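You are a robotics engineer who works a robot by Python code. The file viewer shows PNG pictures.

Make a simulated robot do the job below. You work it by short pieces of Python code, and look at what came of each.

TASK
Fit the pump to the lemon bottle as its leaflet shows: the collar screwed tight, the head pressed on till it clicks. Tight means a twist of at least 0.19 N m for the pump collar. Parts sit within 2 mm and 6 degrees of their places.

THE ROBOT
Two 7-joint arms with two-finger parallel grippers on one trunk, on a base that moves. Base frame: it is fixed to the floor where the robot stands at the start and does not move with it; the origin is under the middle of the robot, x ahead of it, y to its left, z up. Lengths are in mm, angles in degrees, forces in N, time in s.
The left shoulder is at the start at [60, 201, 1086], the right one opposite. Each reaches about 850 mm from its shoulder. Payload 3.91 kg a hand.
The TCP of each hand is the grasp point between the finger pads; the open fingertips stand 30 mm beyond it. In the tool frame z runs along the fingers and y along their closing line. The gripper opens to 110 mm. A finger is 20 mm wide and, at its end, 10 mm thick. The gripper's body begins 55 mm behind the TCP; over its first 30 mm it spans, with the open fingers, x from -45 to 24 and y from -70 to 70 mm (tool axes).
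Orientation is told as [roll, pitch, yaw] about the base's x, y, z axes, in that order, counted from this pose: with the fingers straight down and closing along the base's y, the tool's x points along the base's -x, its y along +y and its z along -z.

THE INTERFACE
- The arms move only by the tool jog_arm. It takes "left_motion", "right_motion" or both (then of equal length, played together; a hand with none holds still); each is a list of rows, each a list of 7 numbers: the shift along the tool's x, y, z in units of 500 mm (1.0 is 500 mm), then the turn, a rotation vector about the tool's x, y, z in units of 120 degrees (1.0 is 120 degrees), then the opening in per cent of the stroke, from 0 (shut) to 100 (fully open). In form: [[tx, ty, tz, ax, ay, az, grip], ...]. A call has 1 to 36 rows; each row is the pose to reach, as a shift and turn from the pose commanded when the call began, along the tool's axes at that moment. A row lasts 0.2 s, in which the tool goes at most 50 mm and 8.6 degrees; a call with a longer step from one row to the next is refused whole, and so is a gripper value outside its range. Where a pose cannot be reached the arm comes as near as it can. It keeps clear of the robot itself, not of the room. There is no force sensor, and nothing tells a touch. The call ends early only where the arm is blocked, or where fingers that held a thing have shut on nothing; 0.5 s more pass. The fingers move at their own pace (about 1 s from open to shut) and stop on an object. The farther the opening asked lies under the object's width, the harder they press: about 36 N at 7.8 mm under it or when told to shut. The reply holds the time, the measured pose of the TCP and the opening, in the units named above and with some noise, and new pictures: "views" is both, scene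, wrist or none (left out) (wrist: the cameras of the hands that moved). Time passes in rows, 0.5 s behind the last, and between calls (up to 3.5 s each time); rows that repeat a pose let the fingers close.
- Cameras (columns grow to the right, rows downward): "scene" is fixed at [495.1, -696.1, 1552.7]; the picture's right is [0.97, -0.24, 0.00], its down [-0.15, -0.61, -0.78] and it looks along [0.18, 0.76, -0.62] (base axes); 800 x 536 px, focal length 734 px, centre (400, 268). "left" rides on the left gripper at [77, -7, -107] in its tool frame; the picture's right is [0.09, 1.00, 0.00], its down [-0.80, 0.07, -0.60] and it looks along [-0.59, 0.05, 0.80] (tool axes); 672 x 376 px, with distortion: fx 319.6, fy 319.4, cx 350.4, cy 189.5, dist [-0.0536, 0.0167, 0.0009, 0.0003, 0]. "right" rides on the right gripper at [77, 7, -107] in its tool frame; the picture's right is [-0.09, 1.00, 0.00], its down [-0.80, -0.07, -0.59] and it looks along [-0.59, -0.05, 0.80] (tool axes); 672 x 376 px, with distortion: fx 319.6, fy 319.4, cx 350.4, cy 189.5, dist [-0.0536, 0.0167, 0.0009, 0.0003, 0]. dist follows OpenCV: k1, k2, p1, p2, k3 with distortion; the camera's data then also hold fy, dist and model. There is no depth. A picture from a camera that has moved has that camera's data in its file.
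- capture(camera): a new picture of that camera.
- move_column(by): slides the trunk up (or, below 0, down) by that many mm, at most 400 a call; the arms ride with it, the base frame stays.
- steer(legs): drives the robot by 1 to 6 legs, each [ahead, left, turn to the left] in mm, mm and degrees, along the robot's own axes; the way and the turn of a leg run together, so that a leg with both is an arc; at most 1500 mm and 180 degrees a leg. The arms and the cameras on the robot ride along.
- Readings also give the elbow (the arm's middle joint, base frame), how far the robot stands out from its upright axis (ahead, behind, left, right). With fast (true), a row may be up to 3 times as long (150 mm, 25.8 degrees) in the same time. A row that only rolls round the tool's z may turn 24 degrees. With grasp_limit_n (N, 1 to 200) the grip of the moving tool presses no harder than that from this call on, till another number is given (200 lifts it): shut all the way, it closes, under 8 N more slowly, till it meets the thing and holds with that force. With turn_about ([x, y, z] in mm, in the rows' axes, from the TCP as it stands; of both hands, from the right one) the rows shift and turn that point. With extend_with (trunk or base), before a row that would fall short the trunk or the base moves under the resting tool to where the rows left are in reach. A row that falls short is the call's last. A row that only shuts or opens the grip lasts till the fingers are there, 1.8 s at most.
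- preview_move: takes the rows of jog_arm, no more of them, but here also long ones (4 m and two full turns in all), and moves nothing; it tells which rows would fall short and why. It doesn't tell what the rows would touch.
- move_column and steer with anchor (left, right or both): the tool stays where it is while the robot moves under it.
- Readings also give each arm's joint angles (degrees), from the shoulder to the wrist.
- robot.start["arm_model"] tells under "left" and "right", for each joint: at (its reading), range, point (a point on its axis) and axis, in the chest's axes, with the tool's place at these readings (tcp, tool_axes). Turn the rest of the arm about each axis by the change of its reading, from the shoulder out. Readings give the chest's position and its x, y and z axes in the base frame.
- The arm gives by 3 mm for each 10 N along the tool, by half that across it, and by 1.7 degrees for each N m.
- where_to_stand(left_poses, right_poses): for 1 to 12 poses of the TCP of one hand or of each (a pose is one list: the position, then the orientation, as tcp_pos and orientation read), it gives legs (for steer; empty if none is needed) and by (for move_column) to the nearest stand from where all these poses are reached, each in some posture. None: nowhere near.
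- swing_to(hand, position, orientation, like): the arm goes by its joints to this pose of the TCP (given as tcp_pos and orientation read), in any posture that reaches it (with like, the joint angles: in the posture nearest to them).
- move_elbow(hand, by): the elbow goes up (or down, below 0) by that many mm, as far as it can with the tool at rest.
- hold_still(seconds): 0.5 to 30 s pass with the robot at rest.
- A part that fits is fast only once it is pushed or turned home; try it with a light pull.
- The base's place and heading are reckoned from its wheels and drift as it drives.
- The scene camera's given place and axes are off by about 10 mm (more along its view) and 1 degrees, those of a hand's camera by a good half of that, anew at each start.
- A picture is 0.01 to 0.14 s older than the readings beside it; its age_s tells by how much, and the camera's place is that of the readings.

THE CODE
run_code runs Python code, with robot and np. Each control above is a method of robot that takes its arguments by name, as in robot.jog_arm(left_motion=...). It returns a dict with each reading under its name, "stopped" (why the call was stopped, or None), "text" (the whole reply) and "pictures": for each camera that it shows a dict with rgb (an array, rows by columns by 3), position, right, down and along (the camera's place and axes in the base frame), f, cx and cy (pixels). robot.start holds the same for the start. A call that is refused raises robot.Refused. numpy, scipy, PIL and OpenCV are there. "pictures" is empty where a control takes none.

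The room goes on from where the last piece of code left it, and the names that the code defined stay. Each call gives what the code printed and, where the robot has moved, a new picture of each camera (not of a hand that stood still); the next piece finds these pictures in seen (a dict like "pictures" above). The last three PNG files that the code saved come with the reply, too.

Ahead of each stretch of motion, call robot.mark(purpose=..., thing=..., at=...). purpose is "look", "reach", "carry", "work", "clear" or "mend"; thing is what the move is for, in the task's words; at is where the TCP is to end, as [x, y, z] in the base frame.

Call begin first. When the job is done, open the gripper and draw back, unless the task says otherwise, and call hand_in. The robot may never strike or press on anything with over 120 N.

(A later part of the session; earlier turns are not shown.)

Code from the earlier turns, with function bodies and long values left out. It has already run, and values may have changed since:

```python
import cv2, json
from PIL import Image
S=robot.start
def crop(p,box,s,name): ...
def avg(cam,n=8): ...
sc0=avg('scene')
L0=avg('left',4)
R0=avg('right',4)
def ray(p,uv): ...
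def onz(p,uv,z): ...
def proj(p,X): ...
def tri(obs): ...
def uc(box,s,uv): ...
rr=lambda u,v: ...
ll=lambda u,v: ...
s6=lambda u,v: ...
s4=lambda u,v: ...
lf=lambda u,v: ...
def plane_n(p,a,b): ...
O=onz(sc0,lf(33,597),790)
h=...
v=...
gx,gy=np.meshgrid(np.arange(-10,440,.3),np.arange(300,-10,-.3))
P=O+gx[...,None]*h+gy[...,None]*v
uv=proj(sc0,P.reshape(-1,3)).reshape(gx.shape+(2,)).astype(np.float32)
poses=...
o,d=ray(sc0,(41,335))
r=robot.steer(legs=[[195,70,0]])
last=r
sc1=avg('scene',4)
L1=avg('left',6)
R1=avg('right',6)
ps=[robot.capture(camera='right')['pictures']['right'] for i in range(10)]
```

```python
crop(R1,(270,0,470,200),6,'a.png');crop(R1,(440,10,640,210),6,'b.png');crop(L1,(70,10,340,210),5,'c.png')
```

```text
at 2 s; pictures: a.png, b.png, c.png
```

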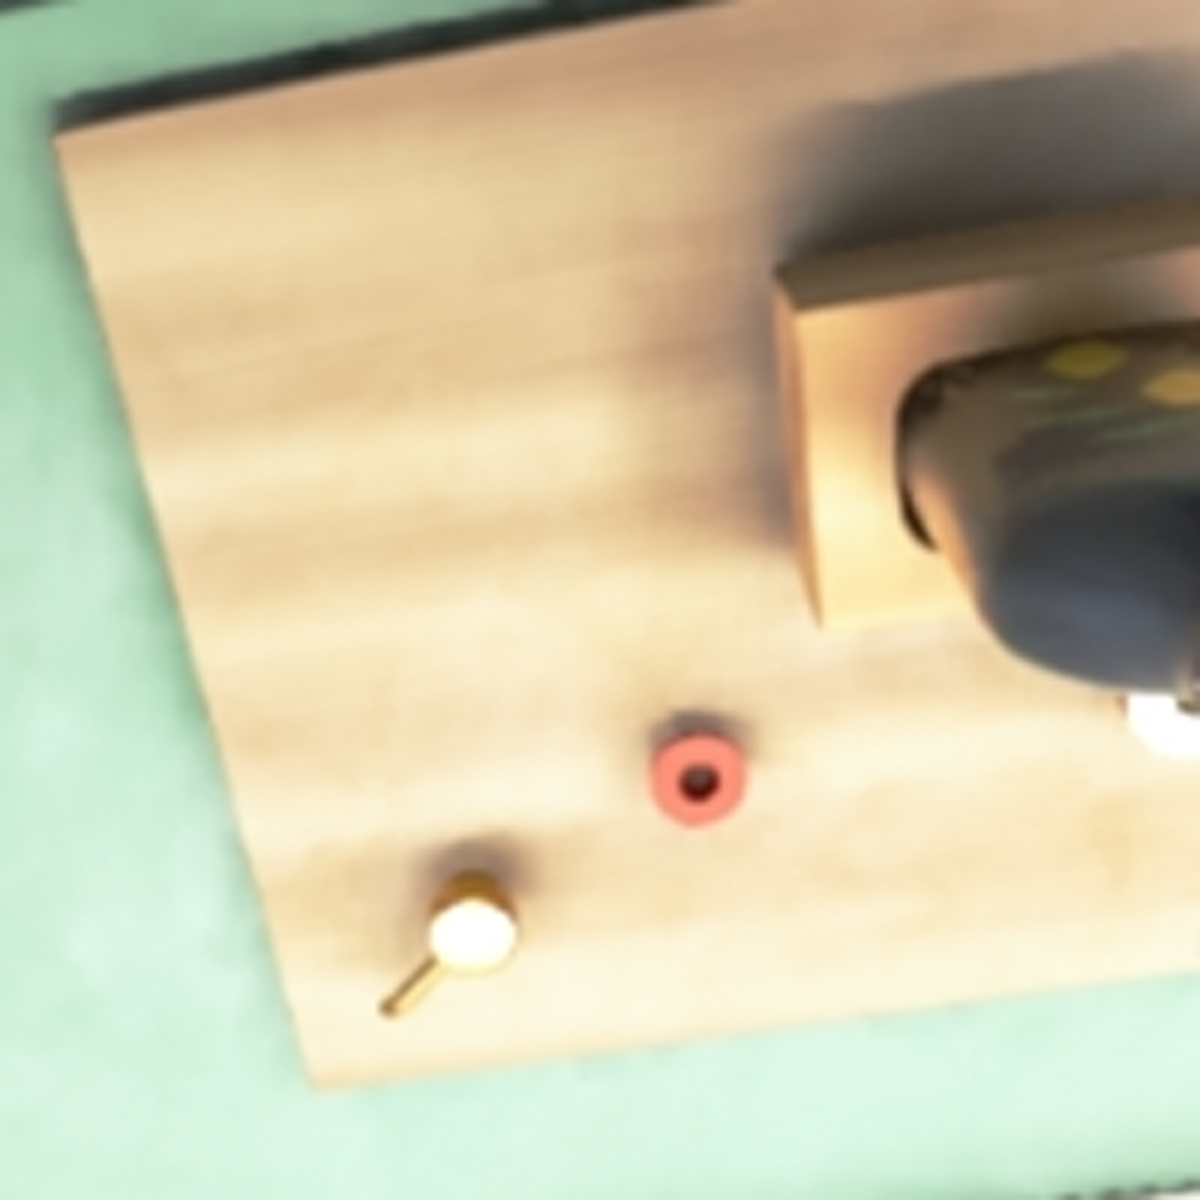

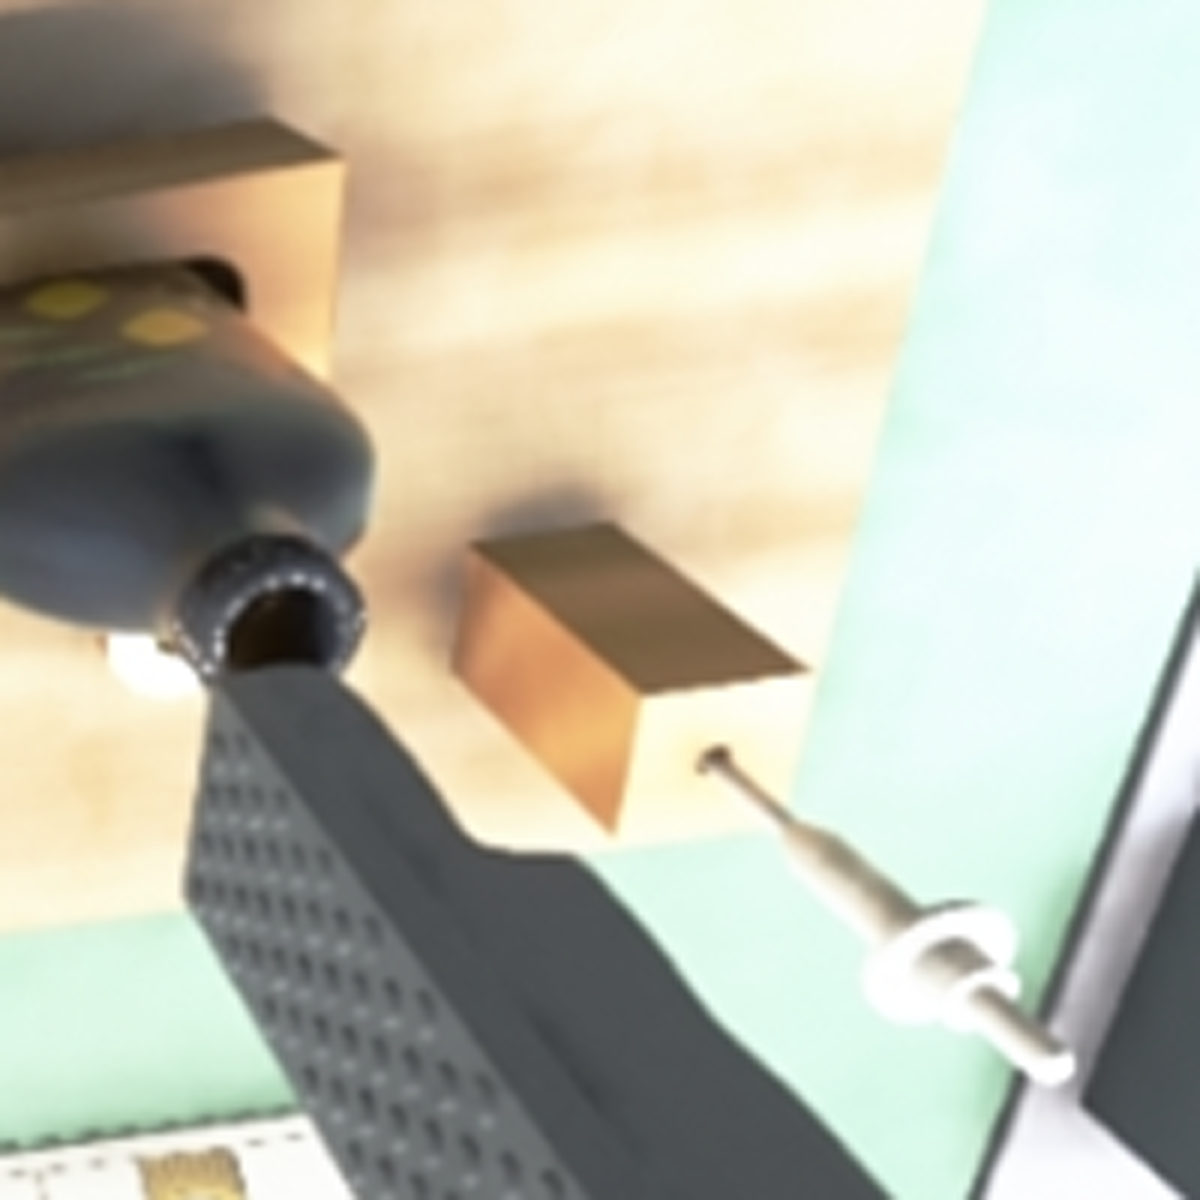

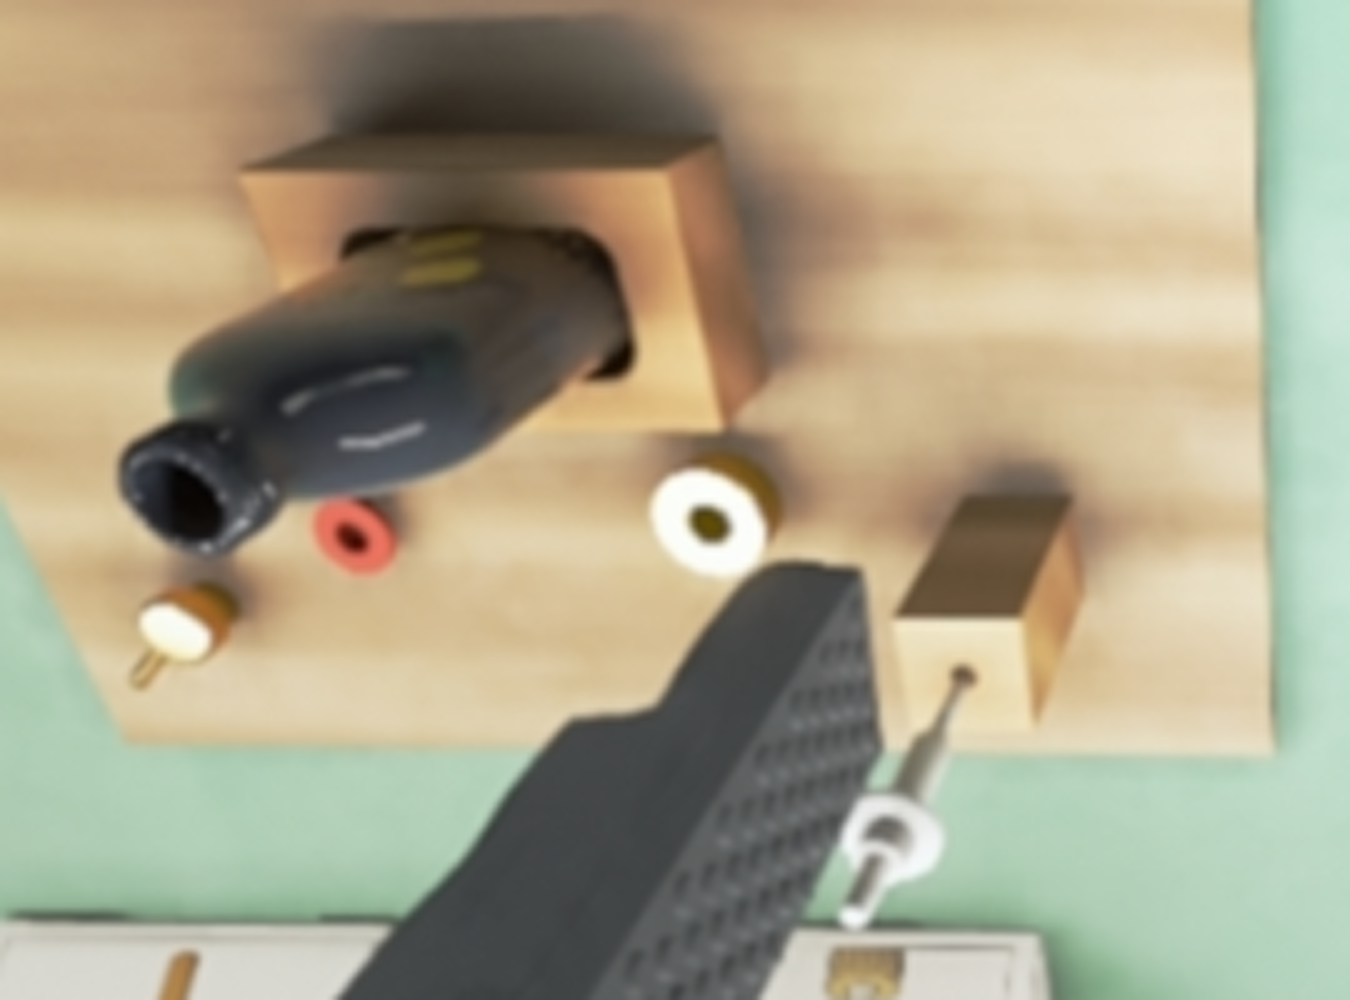

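```python
crop(R1,(160,130,270,270),9,'a.png');crop(R1,(455,105,585,245),9,'b.png');crop(sc1,(300,130,420,320),7,'c.png')
from scipy.spatial.transform import Rotation as Rot
from scipy.optimize import least_squares
RD=np.diag([-1.,1,-1])
def Rtool(o): return Rot.from_euler('xyz',o,degrees=True).as_matrix()@RD
def camR(p): return np.stack([p['right'],p['down'],p['along']],1)
for rd,pl,pr in [(S,L0,R0),(last,L1,R1)]:
  for hnd,p in [('left',pl),('right',pr)]:
    Rt=Rtool(rd[hnd+'_orientation']);print(hnd,Rt.T@(p['position']-rd[hnd+'_tcp_pos']),(Rt.T@camR(p)).T.ravel()*100)
for y in (-55,55):
  for x in (10,-10): print(x,y,proj(R1,np.array(last['right_tcp_pos'])+Rtool(last['right_orientation'])@[x,y,30]))
```

```text
left [  77.08   -4.7  -108.23] [  8.83  99.61  -0.04 -79.9    7.06 -59.71 -59.47   5.3   80.21]
right [  78.51    8.03 -105.06] [ -8.67  99.62   0.04 -80.01  -6.94 -59.59 -59.36  -5.2   80.32]
left [  78.86   -7.54 -105.63] [  8.79  99.61  -0.08 -80.04   7.03 -59.52 -59.29   5.29  80.35]
right [  78.62    6.41 -105.57] [ -8.87  99.61  -0.18 -80.12  -7.24 -59.41 -59.18  -5.13  80.45]
10 -55 [235.66 145.78]
-10 -55 [247.08 179.72]
10 55 [467.15 127.01]
-10 55 [462.26 163.49]
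at 2 s; pictures: a.png, b.png, c.png
```

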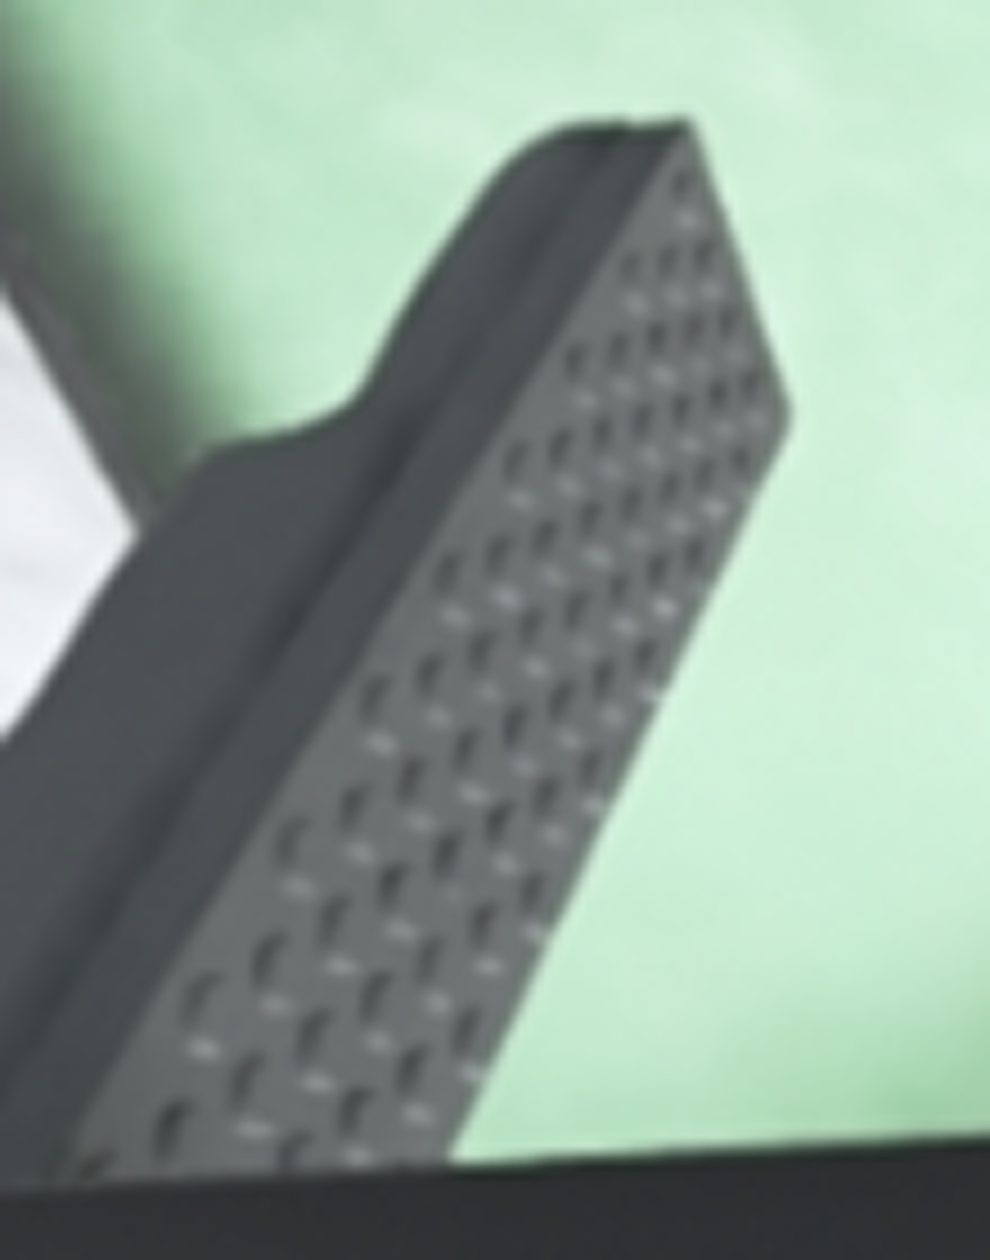

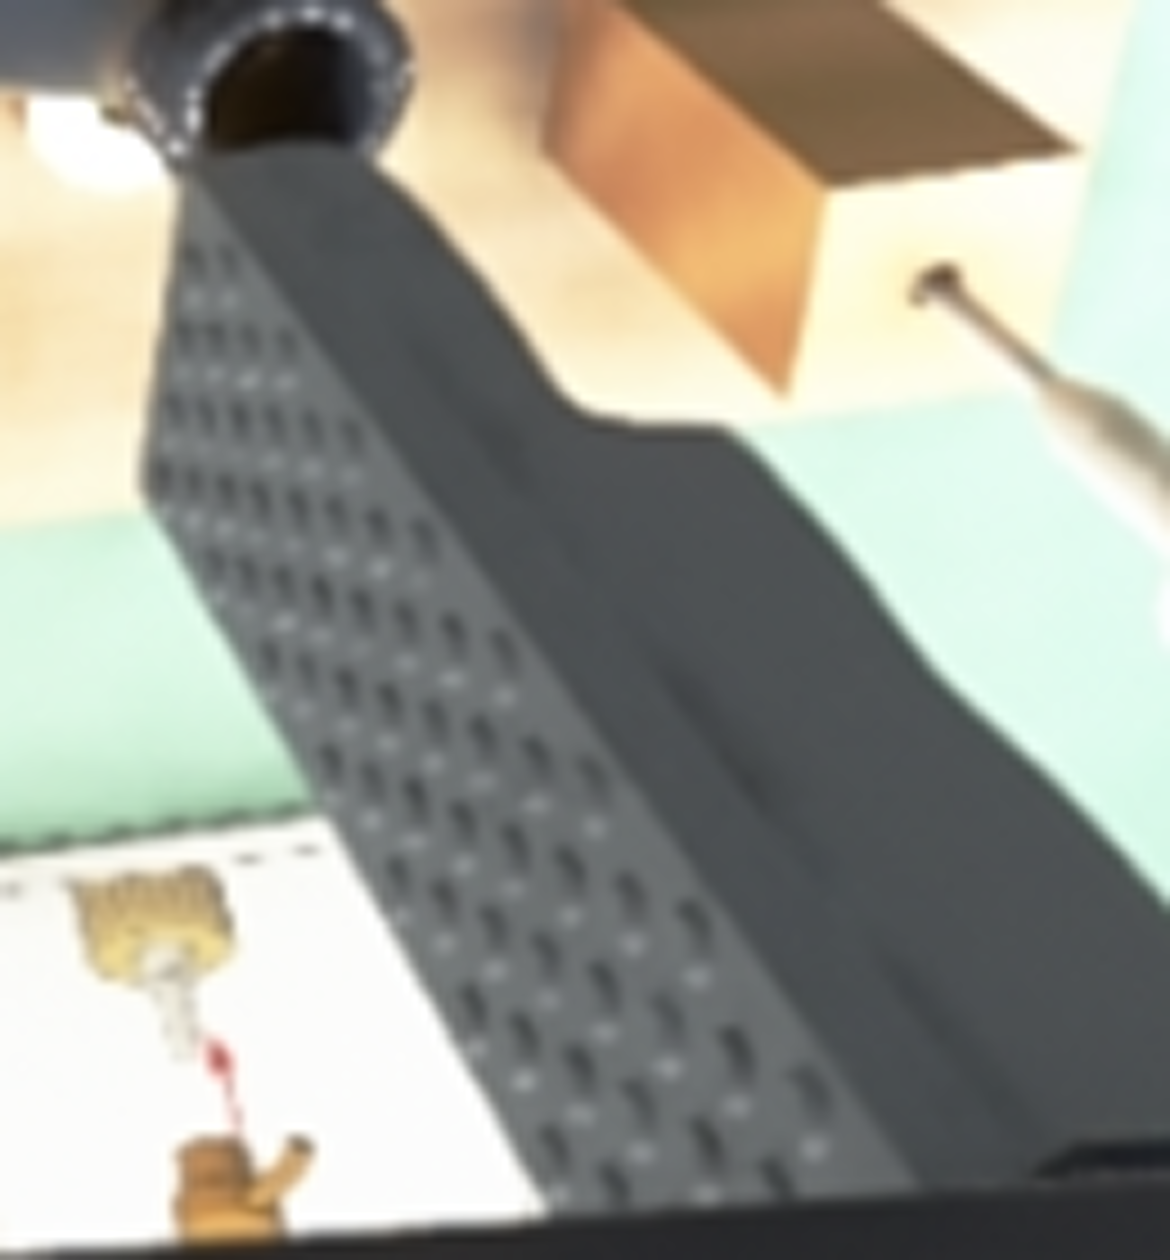

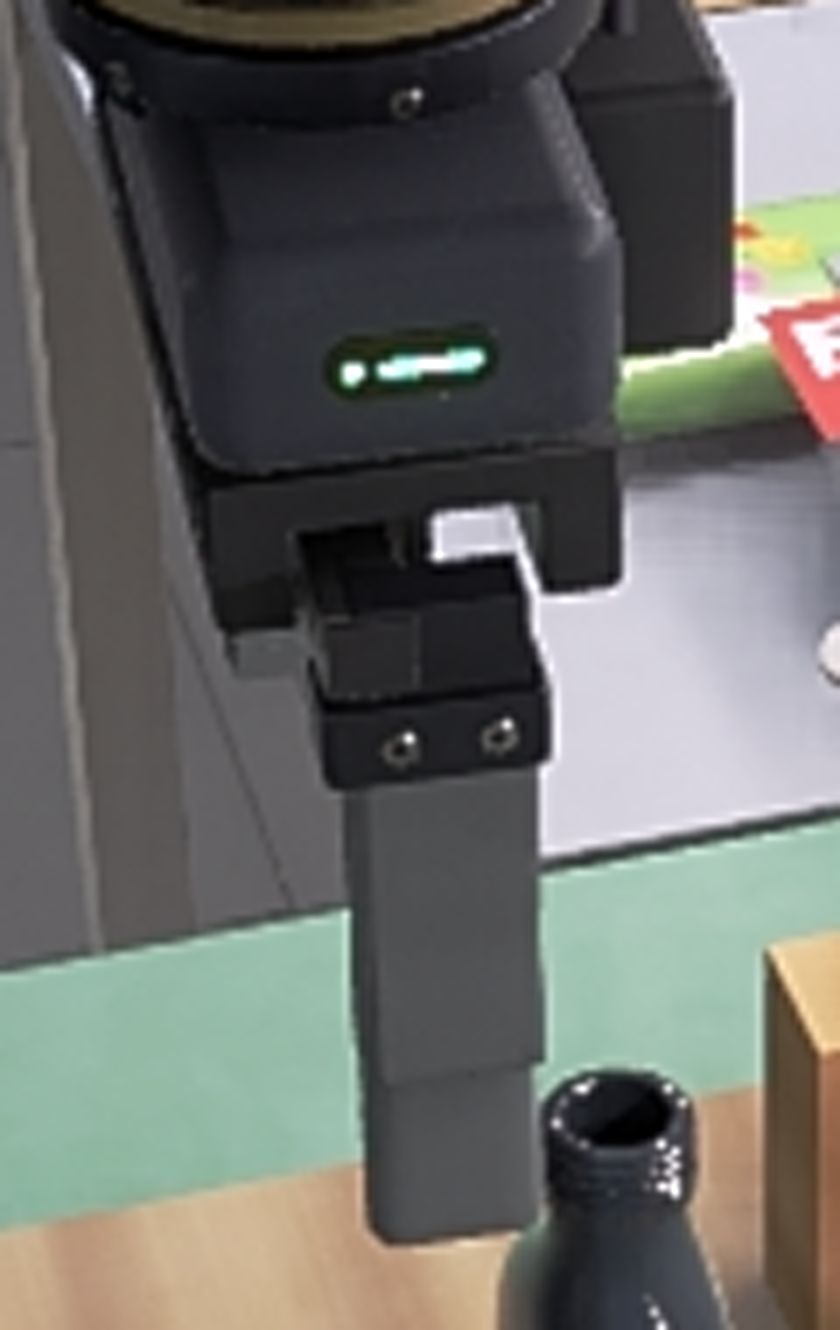

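```python
def orth(M):
    u,_,vt=np.linalg.svd(M);return u@vt
CN={'right':(np.array([77.5,7,-106.5]),orth(np.array([[-.0872,.9962,0],[-.8004,-.07,-.5953],[-.593,-.0519,.8035]]).T)),
    'left':(np.array([77.5,-7,-106.5]),orth(np.array([[.0872,.9962,0],[-.8004,.07,-.5953],[-.593,.0519,.8035]]).T))}
V={};OBS=[];TOBS=[]
def addview(n,p,hand,rd,drift=False,cmd=None):
    Rt=Rtool(rd[hand+'_orientation']);t=np.array(rd[hand+'_tcp_pos'],float)
    R2=orth(camR(p))@CN[hand][1].T;t2=p['position']-R2@CN[hand][0]
    V[n]=dict(p=p,cam=hand,R=orth(Rt+R2),t=(t+t2)/2,drift=drift,gap=rd[hand+'_finger_gap'],rd=rd,cmd=cmd)
addview('R0',R0,'right',S,True);addview('L0',L0,'left',S,True);addview('R1',R1,'right',last);addview('L1',L1,'left',last)
V['S']=dict(p=sc0,cam='scene')
def ob(view,box,s,sig=.4,**kw):
    for k,uv in kw.items(): OBS.append((view,k,uc(box,s,uv),sig))
ob('R0',(330,90),4,red=(387,521),head=(260,597),bFL=(1137,72),bFR=(70,228),hFR=(472,347),hBR=(470,478),hFRb=(448,293))
ob('L0',(100,100),4,collar=(657,447),sthole=(840,579),bFL=(1028,122),bFR=(50,112),bBL=(1012,560),hFL=(663,283),sFR=(800,548),sFL=(880,550),sFRb=(820,422),sFLb=(891,422),hFLb=(680,232))
ob('S',(345,190),6,collar=(543,983),sthole=(483,483),bBL=(668,513),hFR=(181,1327),hBR=(510,1249),hFL=(43,941),sFR=(435,543),sFL=(386,455),sBR=(579,516),sBL=(529,425),hFRb=(184,1462),hBRb=(502,1383),sFRb=(432,824),sBRb=(567,797),neck=(258,592),ptop=(493,77))
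ob('S',(440,400),8,red=(273,203),head=(614,434),bBR=(1121,757))
ob('S',(270,250),4,bFL=(101,231))
ob('R1',(270,0),6,red=(698,781),head=(473,934),bFR=(53,136),bBR=(315,1094),hFR=(798,312),hBR=(822,631),hFRb=(773,273))
ob('R1',(440,10),6,hFL=(346,157),hFLb=(270,118),sFR=(641,697),sFL=(811,669),sBR=(614,837),sFRb=(470,543),sFLb=(607,521),sBRb=(451,666),sthole=(714,759),ptop=(1056,1066))
ob('R1',(440,10),6,sig=1,neck=(283,640))
ob('L1',(70,10),5,red=(351,537),head=(174,632),collar=(709,523),bBR=(124,742),bBL=(1273,756),hFR=(240,170),hFL=(669,170),hBL=(724,431),hFLb=(717,137),sFR=(894,617),sFL=(1021,617),sBL=(1035,728),sFRb=(966,497),sFLb=(1073,497),sthole=(963,676),ptop=(853,915),neck=(178,497))
# features fixed to the tool: (camera, point in tool frame, pixel)
TOBS=[('right',[10,-55.05,30],uc((160,130),9,(692,116))),('right',[-10,-55.05,30],uc((160,130),9,(794,412))),('right',[10,55.05,30],uc((455,105),9,(183,158))),('right',[-10,55.05,30],uc((455,105),9,(139,488)))]
LEVEL=[['bFL','bFR','bBL','bBR','hFRb','hFLb','hBRb','sFRb','sFLb','sBRb'],['hFR','hFL','hBR','hBL'],['sFR','sFL','sBR','sBL','sthole']]
VERT=[('hFR','hFRb'),('hFL','hFLb'),('hBR','hBRb'),('sFR','sFRb'),('sFL','sFLb'),('sBR','sBRb')]
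SOBS=[]  # (view of hand, camera view, tool point, pixel)
def pj(p,c):
    c=np.atleast_2d(c);x=c[:,0]/c[:,2];y=c[:,1]/c[:,2]
    if 'dist' in p:
        k1,k2,p1,p2,_=p['dist'];r2=x*x+y*y;g=1+k1*r2+k2*r2*r2
        x,y=x*g+2*p1*x*y+p2*(r2+2*x*x),y*g+p1*(r2+2*y*y)+2*p2*x*y
    return np.stack([p['f']*x+p['cx'],p.get('fy',p['f'])*y+p['cy']],1)
rv=lambda a:cv2.Rodrigues(np.radians(np.array(a,float)))[0]
PT={}
def BA(show=True):
    global CAL,CAM,TOOL,PADW
    names=sorted({o[1] for o in OBS});hv=[n for n in V if V[n]['cam']!='scene' and any(o[0]==n for o in OBS)]
    for n in names:
        if n not in PT: PT[n]=tri([(V[o[0]]['p'],o[2]) for o in OBS if o[1]==n])[0]
    idx={n:i for i,n in enumerate(names)}
    by={n:([idx[o[1]] for o in OBS if o[0]==n],np.array([o[2] for o in OBS if o[0]==n]),np.array([o[3] for o in OBS if o[0]==n])) for n in hv+['S']}
    n0=22+6*len(hv)
    def unpack(x):
        cal={h:(CN[h][0]+x[i:i+3],rv(x[i+3:i+6])@CN[h][1]) for h,i in (('right',0),('left',6))}
        cam={'S':(sc0['position']+x[12:15],rv(x[15:18])@orth(camR(sc0)))};tool={}
        for j,n in enumerate(hv):
            v=V[n];e=x[22+6*j:28+6*j];t=v['t']+e[:3];R=rv(e[3:])@v['R']
            if v['drift']: D=rv([0,0,x[20]]);t=D@t+[x[18],x[19],0];R=D@R
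            tool[n]=(t,R);c=cal[v['cam']];cam[n]=(t+R@c[0],R@c[1])
        return cal,cam,tool,x[n0:].reshape(-1,3)
    sg=np.r_[[4]*3,[.5]*3,[4]*3,[.5]*3,[10]*3,[.8]*3,4,4,.3,.05,([.8]*3+[.08]*3)*len(hv)]
    def res(x):
        cal,cam,tool,P=unpack(x);out=[x[:n0]/sg]
        for n,(ii,uv,s) in by.items(): out.append(((pj(V[n]['p'],(P[ii]-cam[n][0])@cam[n][1])-uv)/s[:,None]).ravel())
        for h,X,uv in TOBS: out.append((pj(R0,(np.array(X)*[1+x[21],1,1]-cal[h][0])@cal[h][1])[0]-uv)/.4)
        for hn,cn,X,uv in SOBS: out.append((pj(V[cn]['p'],(tool[hn][0]+tool[hn][1]@X-cam[cn][0])@cam[cn][1])[0]-uv)/.5)
        for g in LEVEL:
            z=P[[idx[k] for k in g if k in idx],2];out.append((z-z.mean())/.2)
        for a,b in VERT: out.append((P[idx[a],:2]-P[idx[b],:2])/.2)
        return np.concatenate(out)
    sol=least_squares(res,np.r_[np.zeros(n0),np.concatenate([PT[n] for n in names])],loss='soft_l1',f_scale=2,x_scale='jac')
    CAL,CAM,TOOL,P=unpack(sol.x);sd=np.sqrt(np.diag(np.linalg.inv(sol.jac.T@sol.jac)));PADW=10*(1+sol.x[21])
    for n in names: PT[n]=P[idx[n]]
    print('cost',sol.cost,'dof',len(sol.fun)-len(sol.x));print('R',sol.x[:6],sd[:6]);print('L',sol.x[6:12],'S',sol.x[12:18],'drift',sol.x[18:22])
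    for n,(ii,uv,s) in by.items():
        e=pj(V[n]['p'],(P[ii]-cam_(n)[0])@cam_(n)[1])-uv
        print(n,'rms %.2f'%np.sqrt((e**2).mean()),[(names[i],q.round(1)) for i,q in zip(ii,e) if abs(q).max()>.9], (sol.x[22+6*hv.index(n):28+6*hv.index(n)],TOOL[n][0]) if n!='S' else '')
    for n in names:
        if show is True or (show and n in show): print(n,PT[n],sd[n0+3*idx[n]:n0+3*idx[n]+3])
def cam_(n): return CAM[n]
def pc(n,rgb=None):
    p=dict(V[n]['p']);p['position']=CAM[n][0];p['right'],p['down'],p['along']=CAM[n][1].T
    if rgb is not None:p['rgb']=rgb
    return p
BA()
```

```text
cost 8665.979775469998 dof 113
R [-14.57 -77.61  45.2  -24.32  -4.77 -16.91] [6.1  6.76 8.99 3.35 1.64 2.45]
L [ -25.35 -601.14 -239.12   58.04   -0.93   28.88] S [  0.9   26.17 -11.1   12.   -11.     7.08] drift [ 164.67 -204.86    2.72   -0.33]
R0 rms 3.06 [('red', array([-2.4, -0.4])), ('head', array([-5.3,  0.5])), ('bFL', array([-0.4, -9.7])), ('bFR', array([1.3, 0.2]))] (array([  -0.24, -171.39,  309.08,   -6.24,    0.08,    0.04]), array([ 555.84, -603.62, 1472.79]))
L0 rms 17.40 [('collar', array([ -1.1, -17.1])), ('sthole', array([ 1.6, -1.9])), ('bFL', array([0. , 2.8])), ('bFR', array([71.4, 22.9])), ('bBL', array([-3.6, 18.3])), ('hFL', array([-2.2, -8. ])), ('sFR', array([ 0.6, -6.7])), ('sFL', array([1.3, 1.9])), ('hFLb', array([ -2.7, -16. ]))] (array([ 2.78,  2.24, -0.08, -0.02,  0.12,  0.04]), array([ 516.89,  -59.61, 1195.57]))
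R1 rms 10.22 [('hBR', array([1.2, 0.1])), ('hFRb', array([-1.2,  3.8])), ('hFL', array([28.2, 23.3])), ('sFR', array([ 5.1, -0.2])), ('sFL', array([-6.4, -0.7])), ('sBR', array([-0.5, -9. ])), ('sFRb', array([4.3, 7.9])), ('sFLb', array([-0.5,  3.5])), ('sBRb', array([0.2, 2.9])), ('sthole', array([-0.1, -5.5])), ('ptop', array([ -4.6, -44.7])), ('neck', array([  0.9, -10.3]))] (array([  -6.89, -423.34,  317.33,   -0.01,   -0.05,   -0.  ]), array([ 559.26, -599.69, 1480.11]))
L1 rms 18.96 [('red', array([-0.2,  1.3])), ('head', array([ 38.2, -10.1])), ('collar', array([1.1, 1.8])), ('bBR', array([ 66. , -20.1])), ('hFR', array([-3.7, 51.5])), ('hFL', array([ 2.4, 13.4])), ('hBL', array([-41.6,   0.5])), ('hFLb', array([5.7, 4.7])), ('sFL', array([-0.7, -6.5])), ('sFLb', array([ -0.2, -17. ])), ('neck', array([-30.3,  -2.2]))] (array([  -1.83, -256.15,    0.5 ,   -0.03,   -0.13,   -0.04]), array([ 548.98,  -61.55, 1195.66]))
S rms 3.37 [('sthole', array([ 6.7, -0.8])), ('bBL', array([-16. ,   1.1])), ('hFL', array([-1.1,  0.5])), ('sFR', array([10.4,  0.2])), ('sFL', array([ 5.4, -0.6])), ('neck', array([1.5, 0.2])), ('ptop', array([-2. ,  0.1])), ('bBR', array([ 0.3, -1.1]))] 
bBL [ 496.09 -669.61 1541.45] [ 6.17 17.95  9.17]
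bBR [ 496.06 -669.82 1541.51] [ 6.18 17.94  9.17]
bFL [ 496.02 -669.6  1541.42] [ 6.17 17.95  9.17]
bFR [ 496.02 -669.84 1541.51] [ 6.17 17.94  9.17]
collar [ 496.06 -669.71 1541.47] [ 6.17 17.94  9.17]
hBL [ 542.55   56.79 1541.67] [ 62719.06 978302.47      9.17]
hBR [ 496.03 -669.81 1541.52] [ 6.17 17.94  9.17]
hBRb [ 496.04 -669.8  1541.5 ] [ 6.17 17.94  9.17]
hFL [ 496.03 -669.69 1541.46] [ 6.17 17.94  9.17]
hFLb [ 496.02 -669.72 1541.44] [ 6.17 17.94  9.17]
hFR [ 496.02 -669.82 1541.52] [ 6.17 17.94  9.17]
hFRb [ 496.02 -669.81 1541.51] [ 6.17 17.94  9.17]
head [ 496.05 -669.82 1541.51] [ 6.18 17.94  9.17]
neck [ 496.02 -669.82 1541.55] [ 6.17 17.94  9.17]
ptop [ 496.08 -669.58 1541.48] [ 6.17 17.95  9.17]
red [ 496.04 -669.81 1541.51] [ 6.18 17.94  9.17]
sBL [ 496.08 -669.61 1541.46] [ 6.17 17.95  9.17]
sBR [ 496.06 -669.71 1541.5 ] [ 6.17 17.94  9.17]
sBRb [ 496.07 -669.69 1541.47] [ 6.17 17.94  9.17]
sFL [ 496.07 -669.61 1541.46] [ 6.17 17.95  9.17]
sFLb [ 496.06 -669.64 1541.44] [ 6.17 17.95  9.17]
sFR [ 496.07 -669.64 1541.46] [ 6.17 17.95  9.17]
sFRb [ 496.07 -669.66 1541.45] [ 6.17 17.94  9.17]
sthole [ 496.08 -669.63 1541.46] [ 6.17 17.95  9.17]
at 2 s; pictures: none, as the robot has not moved
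```

```python
PT={'hBL':np.array([668,8,845.])}
BA()
```

```text
code9:64: RuntimeWarning: invalid value encountered in sqrt
  CAL,CAM,TOOL,P=unpack(sol.x);sd=np.sqrt(np.diag(np.linalg.inv(sol.jac.T@sol.jac)));PADW=10*(1+sol.x[21])
cost 4622.112064105128 dof 113
R [ -6.6  -13.68   1.12  -3.32   1.81  -1.41] [0.76 3.26 0.57 0.97 0.33 0.49]
L [ -21.72 -461.79 -244.67   -3.29    1.98   -2.03] S [ 1.41  2.06 -5.91  3.41  2.01  2.94] drift [ 194.78 -353.92    0.05   -0.06]
R0 rms 0.21 [] (array([  0.15, -88.29, 277.55,   0.01,  -0.  ,   0.02]), array([ 567.23, -687.41, 1441.26]))
L0 rms 0.20 [] (array([ 0.18,  2.44, -0.33, -0.03, -0.  ,  0.  ]), array([ 550.78, -225.08, 1195.32]))
R1 rms 0.19 [] (array([   0.98, -511.37,  278.37,    0.02,    0.03,   -0.02]), array([ 567.13, -687.73, 1441.14]))
L1 rms 0.10 [] (array([   0.12, -419.25,    0.72,    0.05,    0.05,    0.05]), array([ 550.93, -224.65, 1195.88]))
S rms 0.19 [] 
bBL [ 496.56 -693.82 1546.63] [nan nan nan]
bBR [ 496.58 -693.92 1546.62] [nan nan nan]
bFL [ 496.5  -693.83 1546.63] [nan nan nan]
bFR [ 496.51 -693.93 1546.62] [nan nan nan]
collar [ 496.55 -693.87 1546.63] [nan nan nan]
hBL [ 496.54 -693.86 1546.63] [nan nan nan]
hBR [ 496.54 -693.89 1546.63] [nan nan nan]
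hBRb [ 496.51 -694.04 1546.79] [nan nan nan]
hFL [ 496.52 -693.86 1546.64] [nan nan nan]
hFLb [ 496.52 -693.86 1546.63] [nan nan nan]
hFR [ 496.52 -693.89 1546.63] [nan nan nan]
hFRb [ 496.52 -693.89 1546.62] [nan nan nan]
head [ 496.56 -693.91 1546.63] [nan nan nan]
neck [ 496.53 -693.88 1546.67] [nan nan nan]
ptop [ 496.55 -693.85 1546.67] [nan nan nan]
red [ 496.55 -693.89 1546.62] [nan nan nan]
sBL [ 496.55 -693.84 1546.65] [nan nan nan]
sBR [ 496.55 -693.85 1546.65] [nan nan nan]
sBRb [ 496.55 -693.85 1546.62] [nan nan nan]
sFL [ 496.54 -693.84 1546.65] [nan nan nan]
sFLb [ 496.54 -693.84 1546.63] [nan nan nan]
sFR [ 496.55 -693.85 1546.65] [nan nan nan]
sFRb [ 496.54 -693.85 1546.63] [nan nan nan]
sthole [ 496.55 -693.84 1546.65] [nan nan nan]
at 2 s; pictures: none, as the robot has not moved
```

```python
PT={'hBL':np.array([668,8,845.]),'hBRb':np.array([677,-96,798.])}
BA()
```

```text
cost 37.41082605138732 dof 113
R [-2.44 -2.08  3.83  0.07 -0.03  0.33] [0.44 0.59 0.33 0.17 0.18 0.14]
L [-4.57 -2.13  4.65  0.01  0.22 -0.41] S [  6.2   -9.59 -10.22   0.18   0.3    1.37] drift [-1.68 -2.73  0.03 -0.05]
R0 rms 0.30 [('hFRb', array([-0.2, -0.9]))] (array([-0.04,  0.15, -0.1 , -0.  , -0.01,  0.01]), array([ 370.43, -247.89, 1163.61]))
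L0 rms 0.30 [] (array([-0.03, -0.26,  0.13, -0.02, -0.01,  0.  ]), array([ 354.15,  123.31, 1195.79]))
R1 rms 0.25 [] (array([-0.16, -0.01,  0.32,  0.02,  0.01, -0.02]), array([ 566.  , -176.36, 1163.1 ]))
L1 rms 0.26 [('hFLb', array([1.1, 0. ]))] (array([ 0.19,  0.17, -0.3 ,  0.02,  0.02,  0.01]), array([ 551.  ,  194.77, 1194.86]))
S rms 0.23 [] 
bBL [777.28 166.88 802.94] [3.16 3.43 4.64]
bBR [ 809.  -254.6  802.9] [3.38 1.8  4.64]
bFL [517.38 146.86 802.88] [1.43 3.18 4.64]
bFR [ 549.31 -272.78  802.92] [1.4  1.72 4.64]
collar [695.99 -14.82 822.57] [2.35 1.9  4.47]
hBL [655.73   4.18 846.2 ] [2.09 2.02 4.18]
hBR [ 663.21 -111.09  846.18] [2.06 1.31 4.18]
hBRb [ 663.18 -111.02  803.01] [2.07 1.32 4.64]
hFL [584.05  -0.88 846.23] [1.52 1.88 4.18]
hFLb [584.06  -1.11 803.02] [1.53 1.89 4.64]
hFR [ 593.07 -116.52  846.21] [1.54 1.21 4.18]
hFRb [ 593.17 -116.48  803.04] [1.55 1.22 4.64]
head [ 747.85 -200.54  825.12] [2.8  1.45 4.46]
neck [623.66 -56.36 986.93] [1.69 1.47 2.88]
ptop [ 704.71   81.37 1007.15] [2.32 2.53 2.72]
red [ 714.59 -138.47  813.09] [2.51 1.36 4.56]
sBL [720.42 100.83 892.39] [2.56 2.77 3.77]
sBR [723.04  64.89 892.38] [2.58 2.5  3.77]
sBRb [722.99  64.91 802.95] [2.58 2.5  4.64]
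sFL [685.16  97.68 892.33] [2.26 2.72 3.77]
sFLb [685.25  97.58 802.95] [2.27 2.72 4.64]
sFR [688.34  62.63 892.31] [2.27 2.42 3.77]
sFRb [688.37  62.66 803.01] [2.28 2.43 4.64]
sthole [704.72  81.51 892.49] [2.4  2.59 3.77]
at 2 s; pictures: none, as the robot has not moved
```

```python
from scipy.interpolate import PchipInterpolator
CMD=dict(t=np.array([566.1,-176.3,1163.1]),R=V['R1']['R'].copy(),yaw=-.3,g=110.)
LOG=[]
def Ry(yaw,tilt=(0,0)): return rv([tilt[0],tilt[1],0])@rv([0,0,yaw])@RD
def torows(ps):
    return [[*(CMD['R'].T@(np.array(t)-CMD['t'])/500),*(Rot.from_matrix(CMD['R'].T@R).as_rotvec(degrees=True)/120),float(np.clip(g/1.1,0,100))] for t,R,g in ps]
TILT=[0,0]
def path(wps,g=None,v=42,w=8.,nmin=2,gspan=(0,.8)):
    W=np.array([[*CMD['t'],CMD['yaw']]]+[list(q) for q in wps],float)
    cost=lambda D:np.maximum(np.linalg.norm(D[:,:3],axis=1)/v,abs(D[:,3])/w)
    s=np.r_[0,np.cumsum(cost(np.diff(W,axis=0))+1e-6)]
    Q=PchipInterpolator(s,W)(np.linspace(0,s[-1],600));c=np.r_[0,np.cumsum(cost(np.diff(Q,axis=0))+1e-9)]
    n=max(nmin,int(np.ceil(c[-1]+1.8)))
    sp=np.minimum(1,np.minimum(np.arange(1,n+1),np.arange(n,0,-1))*.37);u=np.cumsum(sp)/sp.sum()
    g=CMD['g'] if g is None else g;out=[]
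    for a in u:
        q=np.array([np.interp(a*c[-1],c,Q[:,k]) for k in range(4)])
        out.append((q[:3],Ry(q[3],TILT),CMD['g']+(g-CMD['g'])*np.clip((a-gspan[0])/(gspan[1]-gspan[0]),0,1)))
    return out,W[-1,3]
def play(ps,yaw,rows=None,**kw):
    global last
    r=robot.jog_arm(right_motion=[[float(a) for a in q] for q in (rows or torows(ps))],**kw);last=r
    CMD.update(t=np.array(ps[-1][0],float),R=ps[-1][1],g=ps[-1][2],yaw=yaw)
    e=np.array(r['right_tcp_pos'])-CMD['t'];eo=Rot.from_matrix(Rtool(r['right_orientation'])@CMD['R'].T).as_rotvec(degrees=True)
    LOG.append((dict(CMD),r,e,eo))
    print('t',r['time'],'stop',r['stopped'],'cmd',CMD['t'],round(yaw,1),'err',e,eo,'gap',r['right_finger_gap'],'q',r['right_joint angles'],'elbow',r['right_elbow'],'chest',r['chest position'])
    if r['stopped'] or not r['text'].startswith('time'): print(r['text'])
    return r
def go(wps,g=None,v=42,w=8.,nmin=2,gspan=(0,.8),**kw): return play(*path(wps,g,v,w,nmin,gspan),**kw)
def pv(wps,**k):
    ps,_=path(wps,**k);print(len(ps),robot.preview_move(right_motion=[[float(a) for a in q] for q in torows(ps)])['text'])
def grip(g,n=1,**kw): return play([(CMD['t'],CMD['R'],g)]*n,CMD['yaw'],**kw)
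PIC={}
def snap(n,k=5):
    p=avg('right',k);addview(n,p,'right',last,cmd=dict(CMD));PIC[n]=dict(R=p,S=avg('scene',k),L=avg('left',k));return p
wp=[[690,-146,1030,7],[714.6,-138.5,885,10]]
pv(wp,g=44)
robot.mark(purpose='reach',thing='red insert of the pump',at=[714.6,-138.5,840])
go(wp,g=44)
R2=snap('R2');crop(R2,(0,0,672,376),2,'a.png');crop(R2,(270,50,440,200),8,'b.png');crop(PIC['R2']['S'],(410,320,550,460),8,'c.png')
```

```text
10 every row is in reach
t 5.0 stop None cmd [ 714.6 -138.5  885. ] 10.0 err [0.3 0.9 1.6] [-0.02  0.1   0.2 ] gap 43.4 q [7.0, 46.7, 10.0, 90.1, -36.8, 50.1, 15.3] elbow [496.3, -239.6, 1295.2] chest [196.2, 69.3, 1085.3]
at 5 s; pictures: scene, right, a.png, b.png, c.png
```

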